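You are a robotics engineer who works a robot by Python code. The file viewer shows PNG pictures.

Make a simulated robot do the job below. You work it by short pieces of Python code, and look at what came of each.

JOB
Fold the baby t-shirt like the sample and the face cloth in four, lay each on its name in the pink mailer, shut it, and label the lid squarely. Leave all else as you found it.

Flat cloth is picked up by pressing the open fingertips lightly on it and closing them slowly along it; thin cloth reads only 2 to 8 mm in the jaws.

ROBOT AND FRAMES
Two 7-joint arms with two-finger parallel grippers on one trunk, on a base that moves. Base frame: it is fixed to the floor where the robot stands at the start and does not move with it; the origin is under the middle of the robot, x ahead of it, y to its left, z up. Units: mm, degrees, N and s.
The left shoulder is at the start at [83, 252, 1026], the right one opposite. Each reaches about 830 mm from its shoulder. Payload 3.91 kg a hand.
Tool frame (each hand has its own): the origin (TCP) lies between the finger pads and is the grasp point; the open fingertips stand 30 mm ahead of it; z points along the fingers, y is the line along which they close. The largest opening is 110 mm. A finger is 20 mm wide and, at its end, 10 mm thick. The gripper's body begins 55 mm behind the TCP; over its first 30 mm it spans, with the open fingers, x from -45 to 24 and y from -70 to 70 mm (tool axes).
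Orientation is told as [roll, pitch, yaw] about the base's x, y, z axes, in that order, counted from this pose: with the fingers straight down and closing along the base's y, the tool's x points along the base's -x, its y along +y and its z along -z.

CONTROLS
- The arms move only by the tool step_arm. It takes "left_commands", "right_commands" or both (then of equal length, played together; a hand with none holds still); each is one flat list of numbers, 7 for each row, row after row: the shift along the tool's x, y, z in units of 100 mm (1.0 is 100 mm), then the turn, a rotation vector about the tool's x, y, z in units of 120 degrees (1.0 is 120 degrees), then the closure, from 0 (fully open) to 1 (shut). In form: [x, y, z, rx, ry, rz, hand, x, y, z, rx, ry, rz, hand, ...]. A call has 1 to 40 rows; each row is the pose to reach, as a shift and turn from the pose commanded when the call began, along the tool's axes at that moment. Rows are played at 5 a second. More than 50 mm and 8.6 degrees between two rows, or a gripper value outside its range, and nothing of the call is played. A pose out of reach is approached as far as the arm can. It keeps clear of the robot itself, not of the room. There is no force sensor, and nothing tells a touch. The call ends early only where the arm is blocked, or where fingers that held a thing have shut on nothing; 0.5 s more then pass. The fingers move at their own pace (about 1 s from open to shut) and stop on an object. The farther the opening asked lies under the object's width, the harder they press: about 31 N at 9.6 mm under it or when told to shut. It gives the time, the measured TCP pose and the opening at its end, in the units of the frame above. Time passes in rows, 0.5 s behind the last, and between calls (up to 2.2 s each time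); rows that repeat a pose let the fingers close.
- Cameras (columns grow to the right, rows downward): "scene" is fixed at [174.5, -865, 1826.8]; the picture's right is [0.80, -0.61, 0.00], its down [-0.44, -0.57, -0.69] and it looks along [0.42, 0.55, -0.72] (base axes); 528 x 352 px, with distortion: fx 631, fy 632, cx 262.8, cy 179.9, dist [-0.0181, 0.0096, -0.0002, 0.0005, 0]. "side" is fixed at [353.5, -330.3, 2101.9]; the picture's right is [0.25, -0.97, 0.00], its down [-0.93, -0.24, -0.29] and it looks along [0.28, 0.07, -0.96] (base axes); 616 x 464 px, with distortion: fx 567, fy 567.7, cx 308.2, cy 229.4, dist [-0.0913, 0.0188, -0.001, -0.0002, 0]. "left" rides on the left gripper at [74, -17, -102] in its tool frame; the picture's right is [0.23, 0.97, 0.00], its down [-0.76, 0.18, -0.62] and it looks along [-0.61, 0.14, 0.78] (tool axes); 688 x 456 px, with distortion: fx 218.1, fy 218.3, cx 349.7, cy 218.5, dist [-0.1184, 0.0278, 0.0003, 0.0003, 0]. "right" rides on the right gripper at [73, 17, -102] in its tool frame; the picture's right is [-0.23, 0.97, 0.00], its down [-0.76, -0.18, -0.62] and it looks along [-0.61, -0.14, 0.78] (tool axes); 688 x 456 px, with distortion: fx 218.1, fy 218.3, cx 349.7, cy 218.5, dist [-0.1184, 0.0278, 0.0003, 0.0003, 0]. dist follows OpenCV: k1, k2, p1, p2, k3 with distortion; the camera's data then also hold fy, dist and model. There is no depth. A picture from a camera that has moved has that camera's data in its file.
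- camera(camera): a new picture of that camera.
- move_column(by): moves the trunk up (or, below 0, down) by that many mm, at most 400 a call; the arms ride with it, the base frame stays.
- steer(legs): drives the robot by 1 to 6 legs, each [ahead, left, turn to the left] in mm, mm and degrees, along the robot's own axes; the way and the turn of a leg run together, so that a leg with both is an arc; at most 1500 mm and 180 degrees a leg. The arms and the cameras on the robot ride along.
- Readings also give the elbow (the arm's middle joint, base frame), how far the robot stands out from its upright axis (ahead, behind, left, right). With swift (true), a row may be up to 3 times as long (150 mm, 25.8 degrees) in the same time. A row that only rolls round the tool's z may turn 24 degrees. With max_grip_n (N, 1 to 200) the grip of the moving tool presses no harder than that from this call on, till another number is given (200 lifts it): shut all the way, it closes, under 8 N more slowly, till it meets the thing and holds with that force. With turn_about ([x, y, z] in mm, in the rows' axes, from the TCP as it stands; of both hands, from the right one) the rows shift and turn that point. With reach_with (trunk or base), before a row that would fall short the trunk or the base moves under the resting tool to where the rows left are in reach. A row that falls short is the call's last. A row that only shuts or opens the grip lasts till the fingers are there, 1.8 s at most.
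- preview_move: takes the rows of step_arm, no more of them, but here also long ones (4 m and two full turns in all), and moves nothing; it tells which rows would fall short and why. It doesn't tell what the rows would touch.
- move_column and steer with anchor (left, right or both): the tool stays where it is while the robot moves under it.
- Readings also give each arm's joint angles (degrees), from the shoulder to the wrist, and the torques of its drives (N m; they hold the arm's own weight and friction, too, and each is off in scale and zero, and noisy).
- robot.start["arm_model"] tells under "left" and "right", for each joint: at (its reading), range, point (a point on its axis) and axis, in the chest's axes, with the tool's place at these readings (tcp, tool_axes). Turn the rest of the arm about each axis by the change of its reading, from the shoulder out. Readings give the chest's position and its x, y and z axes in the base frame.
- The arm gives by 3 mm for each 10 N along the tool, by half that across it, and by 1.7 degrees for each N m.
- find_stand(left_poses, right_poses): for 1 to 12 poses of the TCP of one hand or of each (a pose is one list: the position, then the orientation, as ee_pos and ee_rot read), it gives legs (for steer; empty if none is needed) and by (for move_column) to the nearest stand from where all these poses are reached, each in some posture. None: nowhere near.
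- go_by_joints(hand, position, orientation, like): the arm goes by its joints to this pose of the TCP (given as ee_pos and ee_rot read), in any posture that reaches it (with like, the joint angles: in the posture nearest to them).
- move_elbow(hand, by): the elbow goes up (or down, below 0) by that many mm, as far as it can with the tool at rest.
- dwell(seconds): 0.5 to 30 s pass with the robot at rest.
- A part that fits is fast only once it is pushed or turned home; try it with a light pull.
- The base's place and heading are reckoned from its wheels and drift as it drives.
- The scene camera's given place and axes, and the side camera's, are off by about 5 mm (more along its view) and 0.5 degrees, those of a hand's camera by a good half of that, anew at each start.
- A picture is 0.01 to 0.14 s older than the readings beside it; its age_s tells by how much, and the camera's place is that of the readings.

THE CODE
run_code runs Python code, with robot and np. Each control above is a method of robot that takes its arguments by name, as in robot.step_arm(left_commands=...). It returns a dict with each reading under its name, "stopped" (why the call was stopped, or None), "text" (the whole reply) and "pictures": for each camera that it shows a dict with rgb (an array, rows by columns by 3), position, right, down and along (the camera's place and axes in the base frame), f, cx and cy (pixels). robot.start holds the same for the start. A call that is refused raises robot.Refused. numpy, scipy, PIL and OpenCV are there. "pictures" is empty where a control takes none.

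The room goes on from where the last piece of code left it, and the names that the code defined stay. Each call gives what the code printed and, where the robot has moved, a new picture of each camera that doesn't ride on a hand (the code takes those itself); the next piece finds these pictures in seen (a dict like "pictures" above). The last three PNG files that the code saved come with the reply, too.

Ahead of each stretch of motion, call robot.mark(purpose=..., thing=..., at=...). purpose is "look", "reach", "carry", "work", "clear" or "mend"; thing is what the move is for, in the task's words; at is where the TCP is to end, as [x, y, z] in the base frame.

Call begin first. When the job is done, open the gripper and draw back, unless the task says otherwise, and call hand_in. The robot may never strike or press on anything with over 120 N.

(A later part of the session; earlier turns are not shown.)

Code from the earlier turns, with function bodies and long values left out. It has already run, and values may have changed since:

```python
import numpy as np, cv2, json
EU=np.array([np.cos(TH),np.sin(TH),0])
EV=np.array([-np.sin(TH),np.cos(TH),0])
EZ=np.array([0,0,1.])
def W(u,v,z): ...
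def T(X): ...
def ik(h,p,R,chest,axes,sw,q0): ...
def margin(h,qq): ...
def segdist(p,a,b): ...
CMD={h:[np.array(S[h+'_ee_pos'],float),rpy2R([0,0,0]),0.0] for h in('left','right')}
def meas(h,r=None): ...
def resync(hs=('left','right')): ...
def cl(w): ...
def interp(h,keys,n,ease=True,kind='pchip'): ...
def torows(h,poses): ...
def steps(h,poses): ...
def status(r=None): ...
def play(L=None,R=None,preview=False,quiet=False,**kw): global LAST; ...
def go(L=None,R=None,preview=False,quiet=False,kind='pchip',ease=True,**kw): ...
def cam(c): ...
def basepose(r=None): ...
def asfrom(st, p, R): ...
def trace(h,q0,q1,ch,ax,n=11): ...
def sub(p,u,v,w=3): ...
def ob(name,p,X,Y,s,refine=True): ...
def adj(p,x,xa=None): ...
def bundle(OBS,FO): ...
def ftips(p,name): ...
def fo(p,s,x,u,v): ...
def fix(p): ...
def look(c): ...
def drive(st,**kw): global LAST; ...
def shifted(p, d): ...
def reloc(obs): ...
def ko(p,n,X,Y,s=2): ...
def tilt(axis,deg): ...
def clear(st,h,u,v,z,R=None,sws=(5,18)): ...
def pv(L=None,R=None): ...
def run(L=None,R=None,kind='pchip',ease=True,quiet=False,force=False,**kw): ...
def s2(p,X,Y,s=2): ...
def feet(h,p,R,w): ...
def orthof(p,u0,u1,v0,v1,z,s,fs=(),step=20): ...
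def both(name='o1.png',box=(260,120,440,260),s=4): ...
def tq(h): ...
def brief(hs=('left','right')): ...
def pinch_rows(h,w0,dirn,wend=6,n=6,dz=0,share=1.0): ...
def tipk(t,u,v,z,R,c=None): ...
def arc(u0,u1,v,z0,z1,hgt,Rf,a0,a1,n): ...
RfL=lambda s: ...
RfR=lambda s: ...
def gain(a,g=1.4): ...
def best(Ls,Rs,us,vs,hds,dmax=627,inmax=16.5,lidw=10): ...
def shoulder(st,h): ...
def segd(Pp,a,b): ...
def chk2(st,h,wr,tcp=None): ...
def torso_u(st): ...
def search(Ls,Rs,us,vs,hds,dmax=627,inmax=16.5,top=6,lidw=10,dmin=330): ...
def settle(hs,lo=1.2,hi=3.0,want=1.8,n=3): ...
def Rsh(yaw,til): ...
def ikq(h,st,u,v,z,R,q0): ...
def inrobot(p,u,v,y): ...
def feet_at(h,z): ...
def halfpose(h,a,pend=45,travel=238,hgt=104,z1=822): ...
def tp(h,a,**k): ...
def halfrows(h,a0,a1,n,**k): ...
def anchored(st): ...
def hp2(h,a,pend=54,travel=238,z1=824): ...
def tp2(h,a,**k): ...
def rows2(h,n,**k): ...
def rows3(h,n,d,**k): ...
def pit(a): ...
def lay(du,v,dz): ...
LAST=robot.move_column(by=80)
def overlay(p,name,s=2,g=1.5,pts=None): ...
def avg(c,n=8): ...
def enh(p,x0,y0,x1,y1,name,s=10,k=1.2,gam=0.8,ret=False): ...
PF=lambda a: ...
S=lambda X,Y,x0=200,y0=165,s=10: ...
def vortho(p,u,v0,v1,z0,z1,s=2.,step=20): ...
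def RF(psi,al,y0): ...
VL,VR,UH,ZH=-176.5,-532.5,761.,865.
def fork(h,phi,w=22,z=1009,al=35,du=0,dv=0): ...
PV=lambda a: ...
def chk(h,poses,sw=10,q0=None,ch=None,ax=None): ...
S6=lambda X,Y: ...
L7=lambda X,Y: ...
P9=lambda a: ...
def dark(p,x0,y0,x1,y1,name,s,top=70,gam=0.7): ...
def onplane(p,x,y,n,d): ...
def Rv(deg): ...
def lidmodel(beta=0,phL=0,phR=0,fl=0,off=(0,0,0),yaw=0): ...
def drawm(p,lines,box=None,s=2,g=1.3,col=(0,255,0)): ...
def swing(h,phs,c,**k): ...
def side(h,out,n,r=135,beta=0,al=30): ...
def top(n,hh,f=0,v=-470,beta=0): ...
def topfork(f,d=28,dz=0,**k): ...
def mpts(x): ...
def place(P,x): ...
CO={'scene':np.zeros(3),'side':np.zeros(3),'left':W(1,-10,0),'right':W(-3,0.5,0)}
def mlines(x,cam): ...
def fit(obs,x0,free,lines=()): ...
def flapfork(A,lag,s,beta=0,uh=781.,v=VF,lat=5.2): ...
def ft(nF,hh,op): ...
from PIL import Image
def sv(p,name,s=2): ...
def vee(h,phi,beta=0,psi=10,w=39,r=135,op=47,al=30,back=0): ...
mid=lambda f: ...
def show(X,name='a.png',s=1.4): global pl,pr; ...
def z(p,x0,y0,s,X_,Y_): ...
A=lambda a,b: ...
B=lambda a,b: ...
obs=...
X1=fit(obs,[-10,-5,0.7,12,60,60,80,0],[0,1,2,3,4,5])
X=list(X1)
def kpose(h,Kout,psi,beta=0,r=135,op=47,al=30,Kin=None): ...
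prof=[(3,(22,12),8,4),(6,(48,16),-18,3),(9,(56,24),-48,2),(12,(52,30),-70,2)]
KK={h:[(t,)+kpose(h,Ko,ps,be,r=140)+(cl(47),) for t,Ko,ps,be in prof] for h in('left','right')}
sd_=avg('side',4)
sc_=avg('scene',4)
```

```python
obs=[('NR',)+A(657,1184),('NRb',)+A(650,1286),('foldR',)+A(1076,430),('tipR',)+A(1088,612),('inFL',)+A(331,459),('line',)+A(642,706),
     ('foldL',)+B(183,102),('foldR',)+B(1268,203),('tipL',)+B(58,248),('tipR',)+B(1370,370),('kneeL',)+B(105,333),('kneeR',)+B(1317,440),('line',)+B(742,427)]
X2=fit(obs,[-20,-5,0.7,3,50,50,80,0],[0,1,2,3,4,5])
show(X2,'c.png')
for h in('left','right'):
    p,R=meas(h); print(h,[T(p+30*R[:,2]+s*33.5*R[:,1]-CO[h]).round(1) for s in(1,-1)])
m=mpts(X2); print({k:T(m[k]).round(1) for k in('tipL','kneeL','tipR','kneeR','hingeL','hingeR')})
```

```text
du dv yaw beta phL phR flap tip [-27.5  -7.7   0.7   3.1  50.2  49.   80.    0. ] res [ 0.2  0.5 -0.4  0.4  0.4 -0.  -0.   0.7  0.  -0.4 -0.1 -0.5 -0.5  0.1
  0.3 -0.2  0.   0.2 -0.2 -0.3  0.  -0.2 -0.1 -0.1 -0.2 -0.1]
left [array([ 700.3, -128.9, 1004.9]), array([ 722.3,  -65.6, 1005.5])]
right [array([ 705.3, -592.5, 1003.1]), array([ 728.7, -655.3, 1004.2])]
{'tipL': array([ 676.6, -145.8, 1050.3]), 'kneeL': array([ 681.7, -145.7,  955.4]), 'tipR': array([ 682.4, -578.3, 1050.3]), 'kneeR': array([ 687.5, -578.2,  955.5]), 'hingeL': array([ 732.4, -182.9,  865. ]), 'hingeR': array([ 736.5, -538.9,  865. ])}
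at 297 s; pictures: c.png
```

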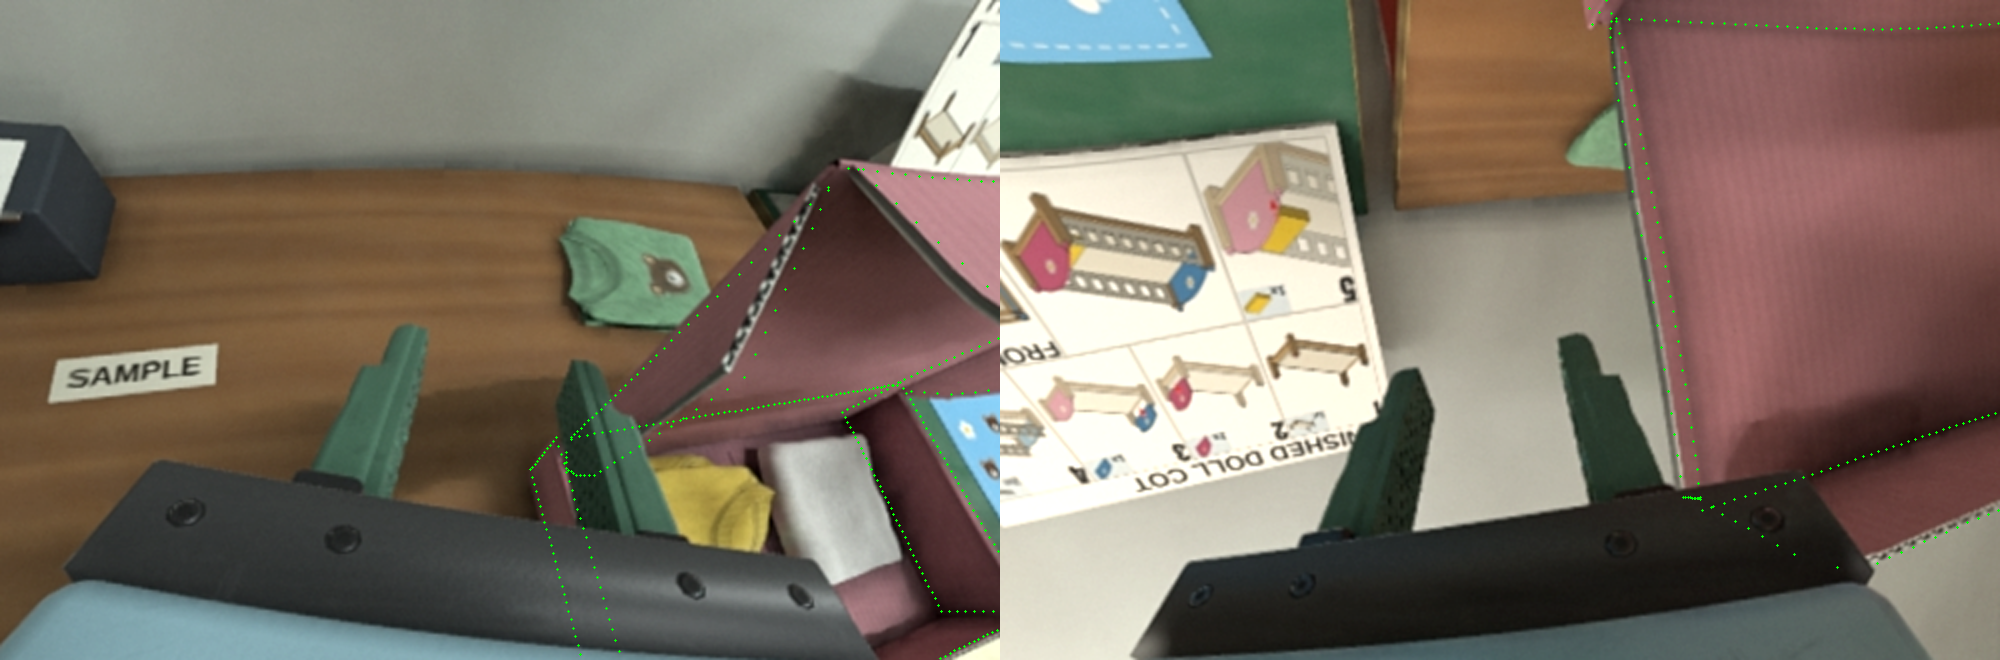

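```python
X=list(X2); X[0]=-26.5
prof=[(3,(43,31),-76,36),(5,(27,37),-76,36),(7,(14,41),-76,36),(10,(2,41),-60,34)]
KK={h:[(t,)+kpose(h,Ko,ps,3,r=142,al=al)+(cl(47),) for t,Ko,ps,al in prof] for h in('left','right')}
for h in KK: chk(h,[k[1:3] for k in KK[h]])
robot.mark(purpose='work',thing='mailer lid side wings',at=list(map(float,KK['right'][-1][1])))
r=run(L=KK['left'],R=KK['right'])
Xs=list(X2); Xs[4]=Xs[5]=90
show(Xs,'c.png')
sd_=avg('side',3); sc_=avg('scene',3)
Image.fromarray(np.hstack([drawm(sc_,mlines(Xs,'scene'),(180,90,420,352),3),drawm(sd_,mlines(Xs,'side'),(170,100,460,362),3)])).save('a.png')
```

```text
l [ 673.1 -110.8 1021.7] (array([ 146.,   64., -113.,  139., -139.,   60.,   79.]), np.float64(0.1), array([ 396.,  206., 1165.]), 282)
l [ 667.3 -126.9 1021.4] (array([ 143.,   61., -111.,  140., -139.,   63.,   81.]), np.float64(0.1), array([ 411.,  198., 1165.]), 277)
l [ 663.4 -140.  1021.2] (array([ 142.,   59., -109.,  141., -140.,   66.,   83.]), np.float64(0.1), array([ 423.,  190., 1165.]), 274)
l [ 675.1 -147.4 1020.9] (array([ 144.,   63., -113.,  136., -137.,   45.,   66.]), np.float64(0.1), array([ 399.,  205., 1161.]), 296)
r [ 675.1 -621.9 1021.7] (array([ 166.,   74., -135.,  136.,   46.,  -46.,   66.]), np.float64(0.1), array([ 328., -899., 1164.]), 295)
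r [ 668.9 -606.  1021.4] (array([ 161.,   73., -130.,  138.,   45.,  -49.,   70.]), np.float64(0.1), array([ 338., -896., 1165.]), 286)
r [ 664.7 -593.  1021.2] (array([ 157.,   71., -126.,  139.,   44.,  -52.,   72.]), np.float64(0.1), array([ 349., -892., 1165.]), 279)
r [ 676.2 -585.3 1020.9] (array([ 161.,   74., -131.,  133.,   55.,  -33.,   49.]), np.float64(0.1), array([ 335., -898., 1160.]), 310)
left T [ 675.1 -147.3 1021.5] dev [0.  0.1 0.6] rotdev [-0.3 -0.2  0.1] w 46.2 elb [ 403.  209. 1098.] q [118.2, 65.3, -83.7, 136.1, -133.1, 53.4, 55.5] tq [9.09, -0.07, 6.65, 0.87, -0.41, -0.79, -0.04]
right T [ 677.  -586.3 1020.1] dev [ 0.8 -1.  -0.8] rotdev [-0.2 -0.3 -0.3] w 46.4 elb [ 340. -902. 1089.] q [109.8, 77.1, -75.0, 133.3, 58.7, -44.6, 37.5] tq [13.93, 0.43, 6.46, 0.81, -0.19, 1.48, 0.02]
t 299.0 base [214.6, -303.1, 8.6] out [560.0, 300.0, 610.0, 640.0] chest [267.4, -295.1, 1109.0] stopped None
at 299 s; pictures: scene, side, c.png, a.png
```

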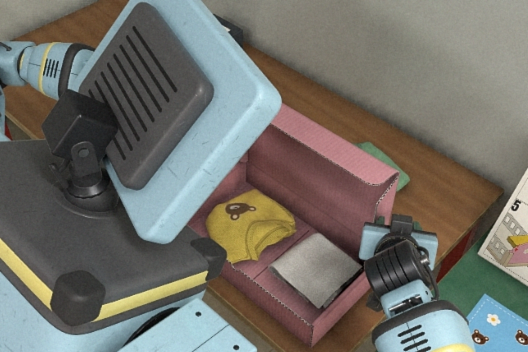

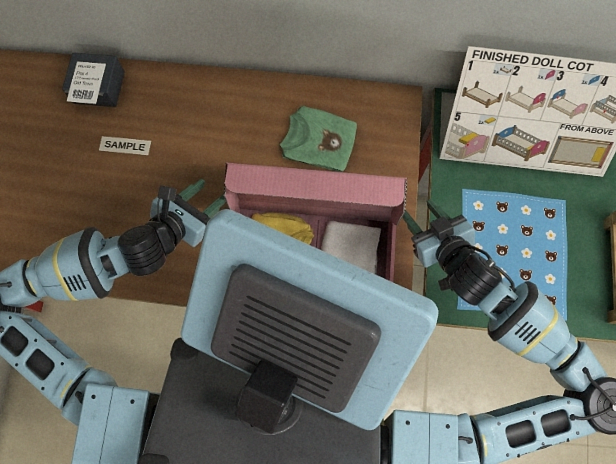

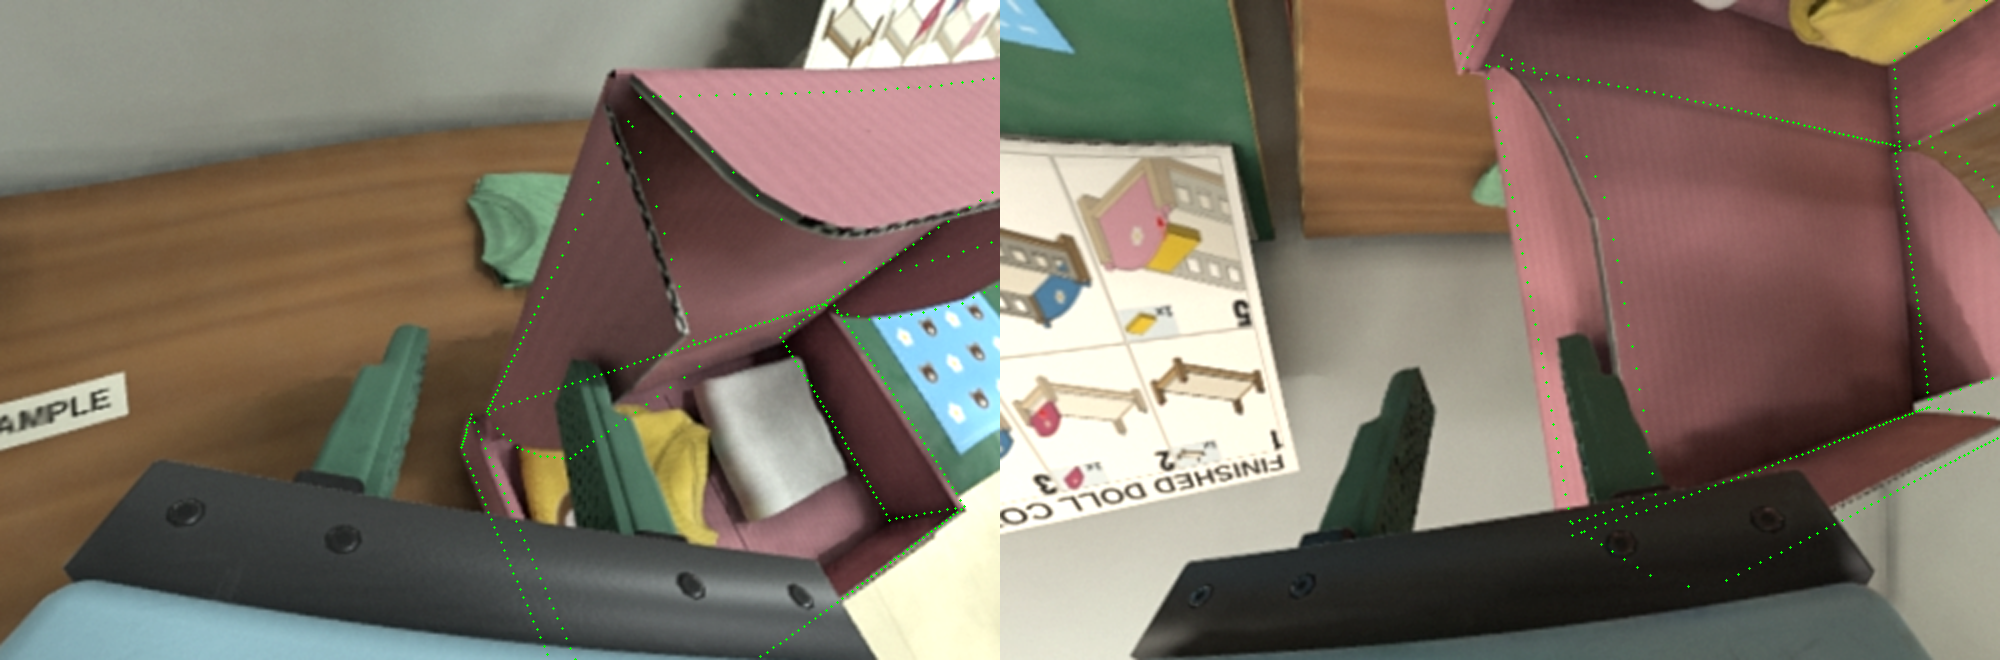

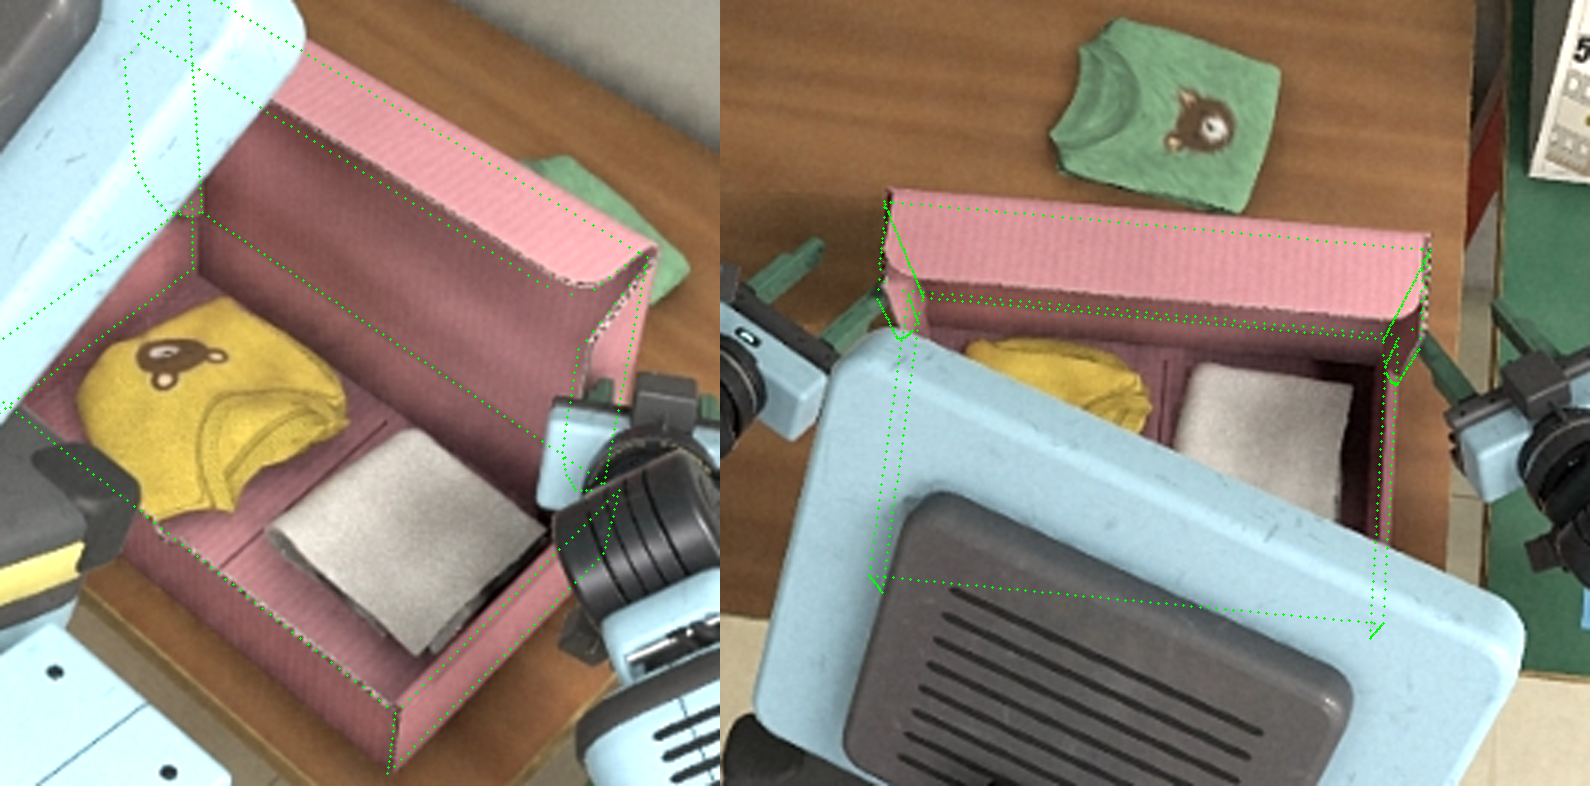

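```python
def kk(h):
    return [(4,)+kpose(h,(0.5,41),-35,3,r=142,al=32,op=44)+(cl(44),),
            (8,)+kpose(h,(-0.5,41),-5,3,r=142,op=44)+(cl(44),),
            (11,)+kpose(h,None,14,3,r=142,op=44,Kin=(-2,32))+(cl(44),),
            (13,)+kpose(h,None,21,4,r=142,op=44,Kin=(-5.5,36))+(cl(44),),
            (17,)+kpose(h,None,23,20,r=141,op=44,Kin=(-6,38))+(cl(44),)]
KK={h:kk(h) for h in('left','right')}
robot.mark(purpose='work',thing='mailer lid',at=list(map(float,KK['right'][-1][1])))
r=run(L=KK['left'],R=KK['right'])
def show4(Xs):
    global sd_,sc_
    show(Xs,'c.png'); sd_=avg('side',3); sc_=avg('scene',3)
    Image.fromarray(np.hstack([drawm(sc_,mlines(Xs,'scene'),(180,90,420,352),3),drawm(sd_,mlines(Xs,'side'),(170,100,460,362),3)])).save('a.png')
Xs=list(X2); Xs[3]=20; Xs[4]=Xs[5]=100
show4(Xs)
```

```text
left T [ 676.  -179.4 1010.7] dev [0.4 0.3 1. ] rotdev [-0.3  0.1 -0.2] w 43.7 elb [ 464.  164. 1074.] q [111.5, 51.8, -74.9, 97.1, -48.0, 68.9, -83.7] tq [13.6, 0.14, 7.3, 0.97, 0.79, -0.25, 0.02]
right T [ 677.1 -553.3 1009.6] dev [ 1.1 -0.3 -0.1] rotdev [-0.2 -0.2  0.2] w 44.0 elb [ 440. -847. 1062.] q [105.9, 56.6, -66.6, 92.7, 132.2, -79.5, -89.7] tq [20.97, 1.98, 6.73, 1.53, 0.62, 0.28, 0.12]
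t 302.8 base [214.6, -303.1, 8.6] out [600.0, 300.0, 570.0, 590.0] chest [267.4, -295.0, 1109.4] stopped None
at 303 s; pictures: scene, side, c.png, a.png
```

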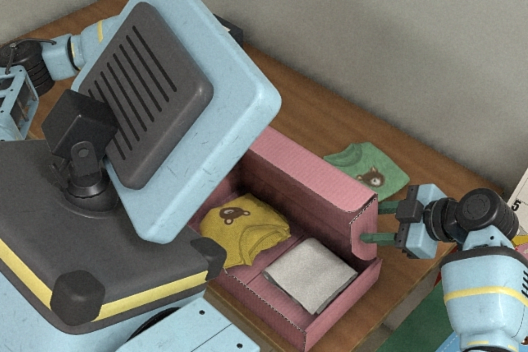

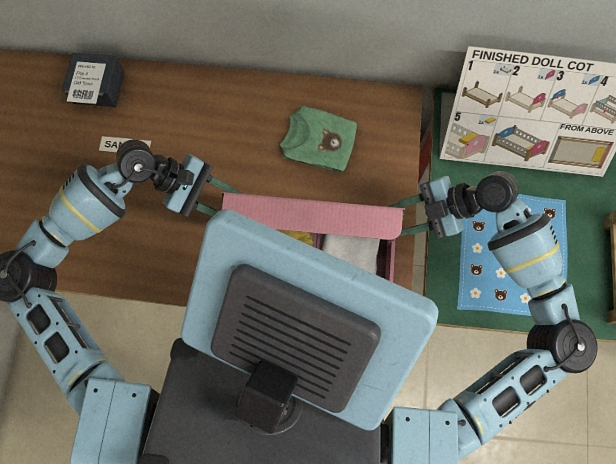

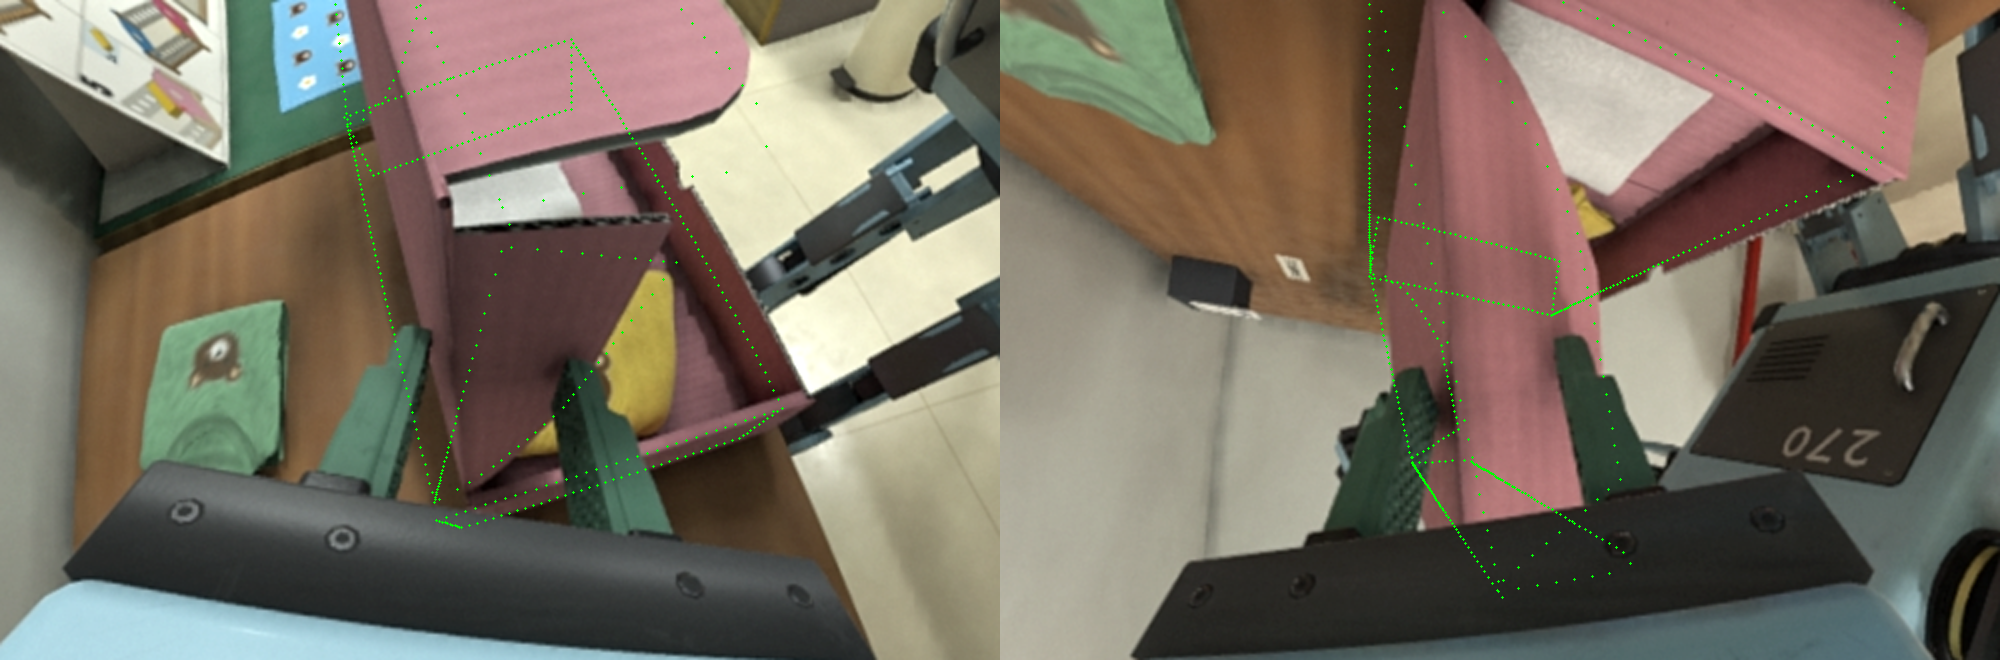

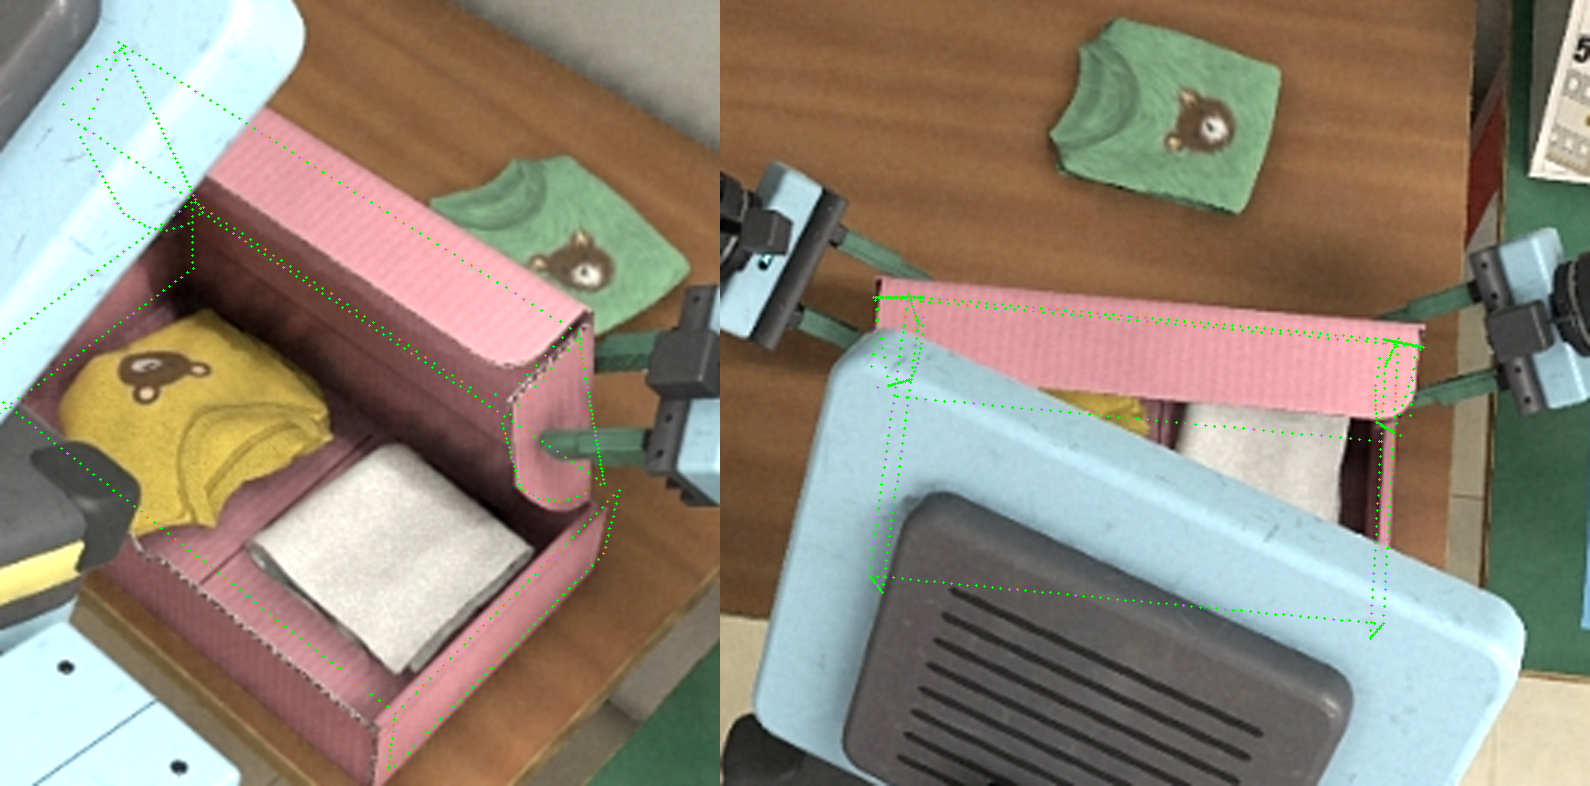

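```python
enh(sc_,180,90,420,352,'a.png',s=5); enh(sd_,195,150,435,300,'b.png',s=6)
```

```text
at 303 s; pictures: a.png, b.png
```

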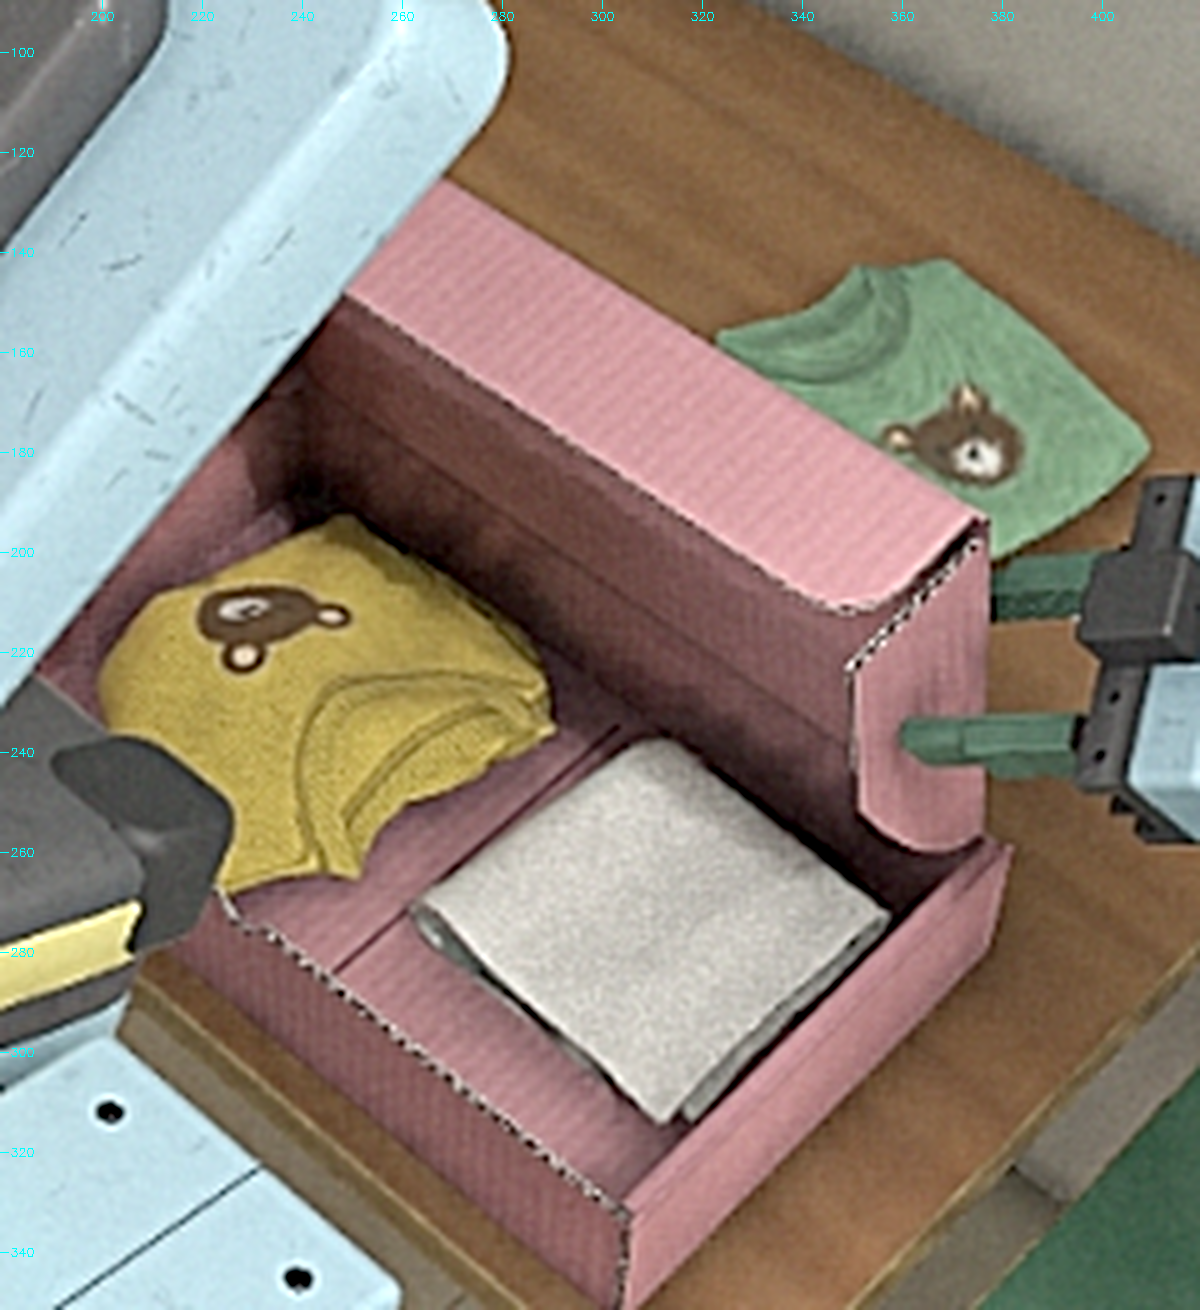

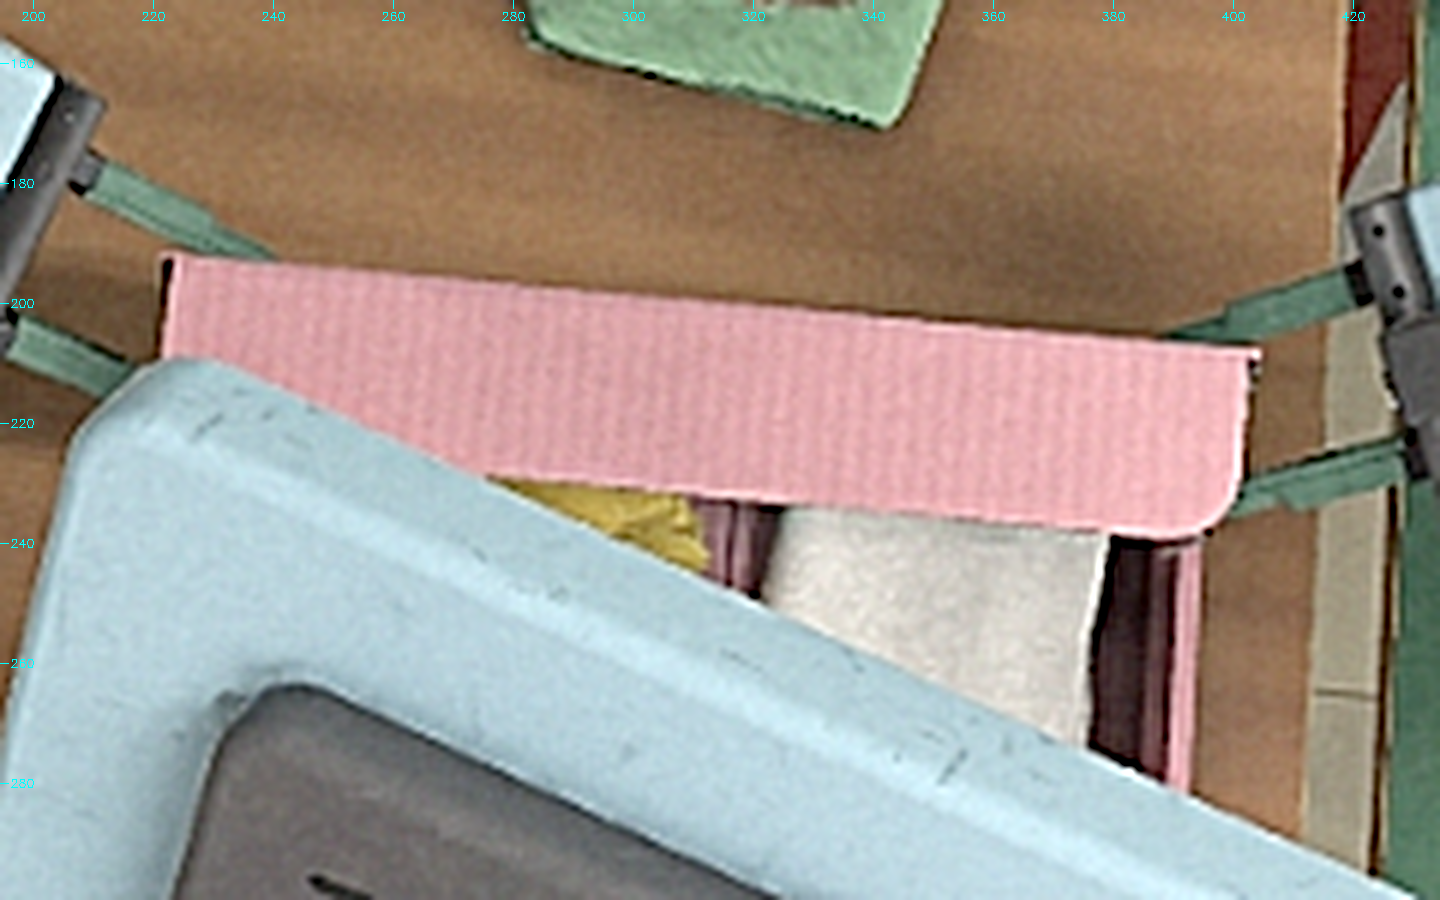

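```python
obs=[('NR',)+A(628,1215),('FR',)+A(1012,846),('FRb',)+A(988,948),('foldR',)+A(985,521),('tipR',)+A(851,666),('kneeR',)+A(860,810),('line',)+A(618,726),
     ('foldL',)+B(163,256),('foldR',)+B(1260,350)]
X3=fit(obs,[-40,-7,0.7,13,100,100,80,0],[0,1,2,3,5])
def inlid(P,x,h):
    s=1 if h=='left' else -1; c=W(652,-354,0)
    Q=(P-CO[h]-c-W(x[0],x[1],0))@tilt(EZ,x[2])+c; d=tilt(EV,-x[3]).T@(Q-W(762,VL if s>0 else VR,865))
    return np.array([d@EZ,s*(d@EV),-(d@EU)]).round(1)   # r,out,n
def corners(x):
    for h in('left','right'):
        p,R=meas(h); w_=LAST[h+'_width']; up=-1 if h=='right' else 1
        print(h,'r,out,n of upper inner corners',[inlid(p+30*R[:,2]+s*w_/2*R[:,1]+up*10*R[:,0],x,h) for s in(1,-1)])
corners(X3); show(X3,'c.png')
```

```text
du dv yaw beta phL phR flap tip [-43.   -8.3   0.5  12.6 100.  100.5  80.    0. ] res [ 0.2  0.4 -0.3 -0.4 -0.4  0.   0.3  0.2  0.2  0.3 -0.  -0.4  0.  -0.3
 -0.3 -0.3  0.3  0.5]
left r,out,n of upper inner corners [array([141.1,  -5.3,  40.5]), array([146.3, -22.3,   0.6])]
right r,out,n of upper inner corners [array([139.4,  -6.1,  39.6]), array([144.7, -23.5,  -0.4])]
at 303 s; pictures: c.png
```

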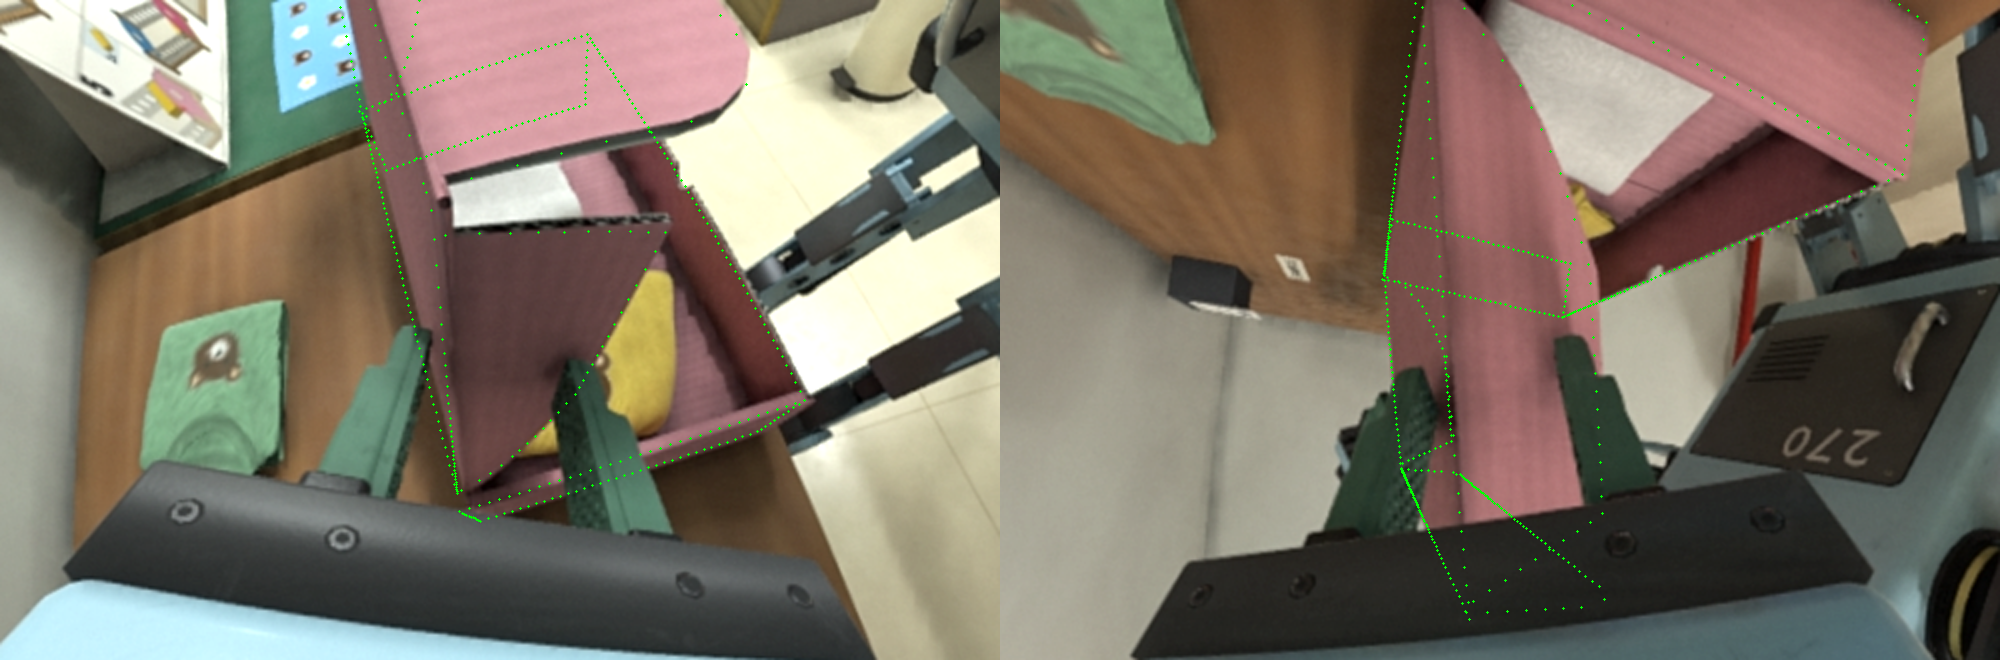

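```python
X=list(X3)
def kp2(h,Kin,psi,beta,r,op,bh=None,al=30):
    """Kin=(out,n), r: the front fingertip's upper inner corner in the lid frame; bh: the hand's own tilt"""
    s=1 if h=='left' else -1; Rb=tilt(EV,-beta); H=W(762,VL if s>0 else VR,865)
    R=tilt(EZ,X[2])@tilt(EV,-(beta if bh is None else bh))@RF(-(90+psi)*s,al,180 if s>0 else 0)
    c=place(H+Rb@(EZ*r-EU*Kin[1])+EV*s*Kin[0],X)+CO[h]
    return c-s*10*R[:,0]-op/2*R[:,1]-30*R[:,2],R
for h in('left','right'): print(T(kp2(h,(-6,40),23,12.6,140,44,20)[0]),T(CMD[h][0]))
KK={h:[(4,)+kp2(h,(-7,23),26,12.6,140,26,20)+(cl(26),),(5,)+kp2(h,(-7,23),26,13,139,26,20)+(cl(26),),(8,)+kp2(h,(-7,23),26,26,127,26,30)+(cl(26),)] for h in('left','right')}
robot.mark(purpose='work',thing='mailer lid',at=list(map(float,KK['right'][-1][1])))
r=run(L=KK['left'],R=KK['right'])
Xs=list(X3); Xs[3]=26; Xs[4]=Xs[5]=105
show4(Xs)
```

```text
[ 676.8 -180.3 1009.9] [ 675.6 -179.7 1009.7]
[ 676.5 -553.6 1009.9] [ 676.  -553.  1009.7]
left T [ 660.3 -178.4  990.2] dev [-0.2  0.8  3. ] rotdev [-0.3  0.2 -0.1] w 26.7 elb [ 449.  176. 1067.] q [108.9, 55.0, -74.3, 104.1, -54.1, 64.1, -89.2] tq [11.31, 0.69, 6.15, 1.68, 0.24, -0.48, 0.04]
right T [ 660.7 -556.4  988.5] dev [ 0.5 -1.4  1.3] rotdev [-0.  -0.2  0. ] w 27.3 elb [ 418. -862. 1054.] q [101.7, 60.9, -64.8, 100.4, 127.4, -73.9, -96.9] tq [18.19, 2.18, 5.89, 2.22, 0.39, 0.31, 0.11]
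t 305.2 base [214.6, -303.1, 8.6] out [560.0, 300.0, 580.0, 600.0] chest [266.9, -295.1, 1109.4] stopped None
at 305 s; pictures: scene, side, c.png, a.png
```

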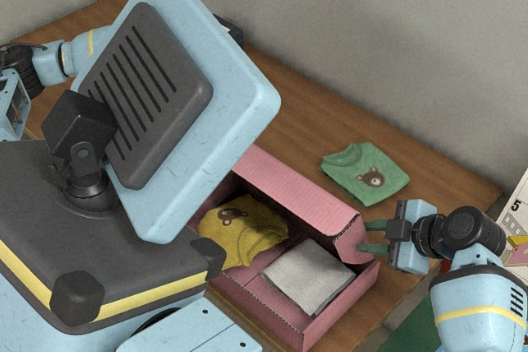

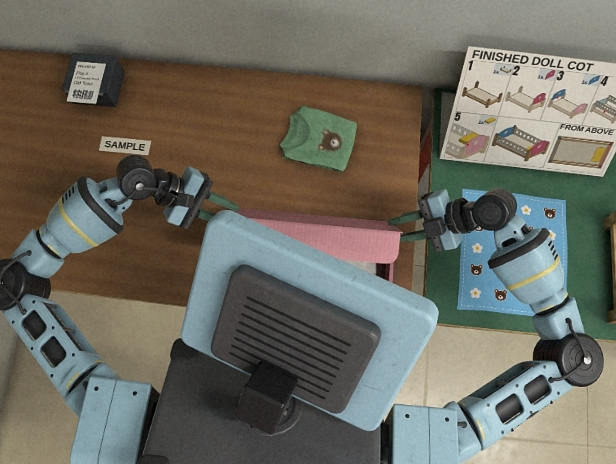

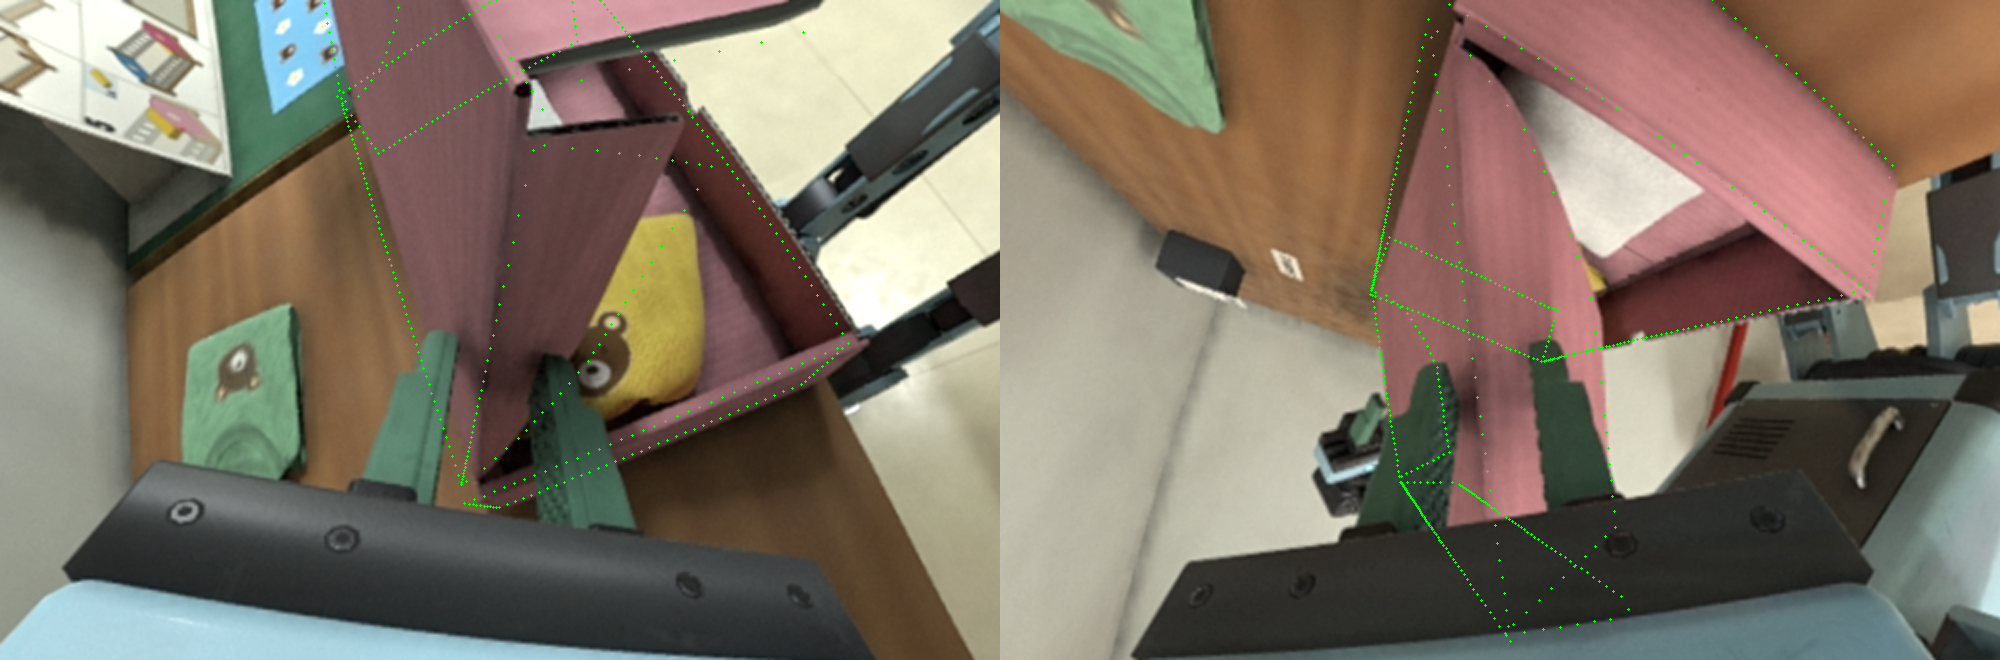

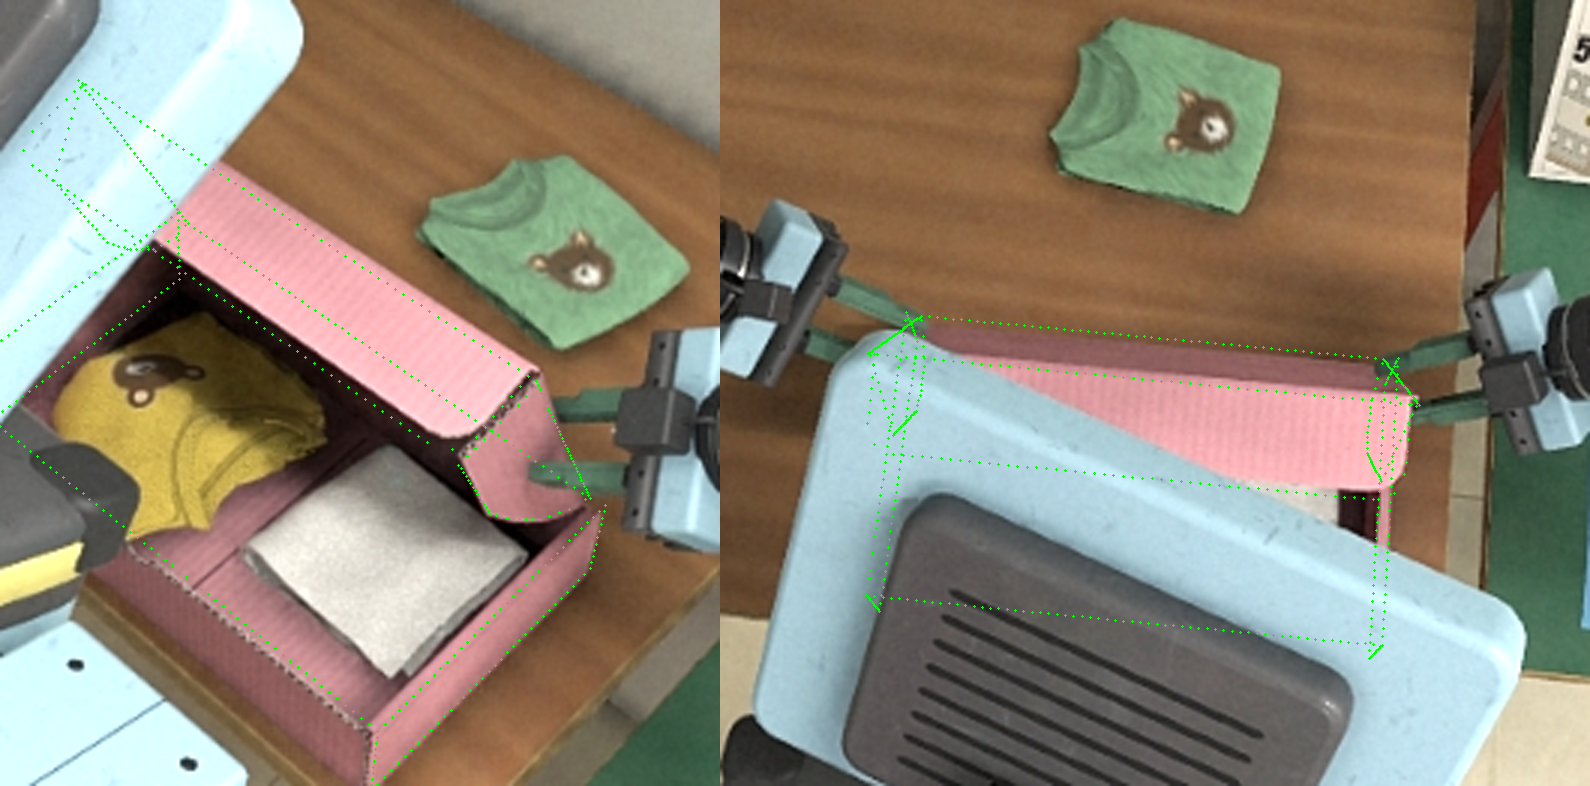

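```python
X[0]=-44.5
KK={h:[(3,)+kp2(h,(-6.5,23),26,38,120,26,41)+(cl(26),),(7,)+kp2(h,(-6,23),26,58,113,26,58)+(cl(26),)] for h in('left','right')}
for h in KK: chk(h,[k[1:3] for k in KK[h]])
robot.mark(purpose='work',thing='mailer lid',at=list(map(float,KK['right'][-1][1])))
r=run(L=KK['left'],R=KK['right'])
Xs=list(X); Xs[3]=58; Xs[4]=Xs[5]=105
show4(Xs)
```

```text
l [ 639.6 -178.9  966.8] (array([ 134.,   60., -110.,  115.,  -47.,   42., -104.]), np.float64(0.1), array([ 424.,  194., 1136.]), 397)
l [ 616.6 -178.6  930.2] (array([ 128.,   66., -111.,  126.,  -70.,   26., -102.]), np.float64(0.1), array([ 397.,  213., 1113.]), 345)
r [ 639.3 -555.6  966.8] (array([ 138.,   68., -114.,  111.,  140.,  -51., -116.]), np.float64(0.1), array([ 385., -881., 1135.]), 414)
r [ 616.4 -556.4  930.2] (array([ 133.,   75., -116.,  122.,  129.,  -34., -126.]), np.float64(0.1), array([ 346., -899., 1112.]), 364)
left T [ 616.3 -178.7  931.6] dev [-0.3 -0.1  1.4] rotdev [-0.3  0.1 -0.1] w 26.7 elb [ 387.  215. 1053.] q [100.8, 67.1, -78.8, 126.0, -78.9, 37.7, -96.1] tq [8.86, 2.68, 6.36, 1.86, 0.31, -0.25, 0.1]
right T [ 617.  -557.4  930. ] dev [ 0.6 -1.  -0.2] rotdev [-0.3 -0.3 -0. ] w 27.0 elb [ 337. -900. 1055.] q [90.7, 75.9, -67.8, 121.8, 115.9, -44.1, -115.8] tq [14.58, 4.58, 6.95, 2.17, 0.43, 1.05, 0.1]
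t 307.1 base [214.6, -303.1, 8.6] out [510.0, 300.0, 620.0, 640.0] chest [267.1, -295.1, 1108.3] stopped None
at 307 s; pictures: scene, side, c.png, a.png
```

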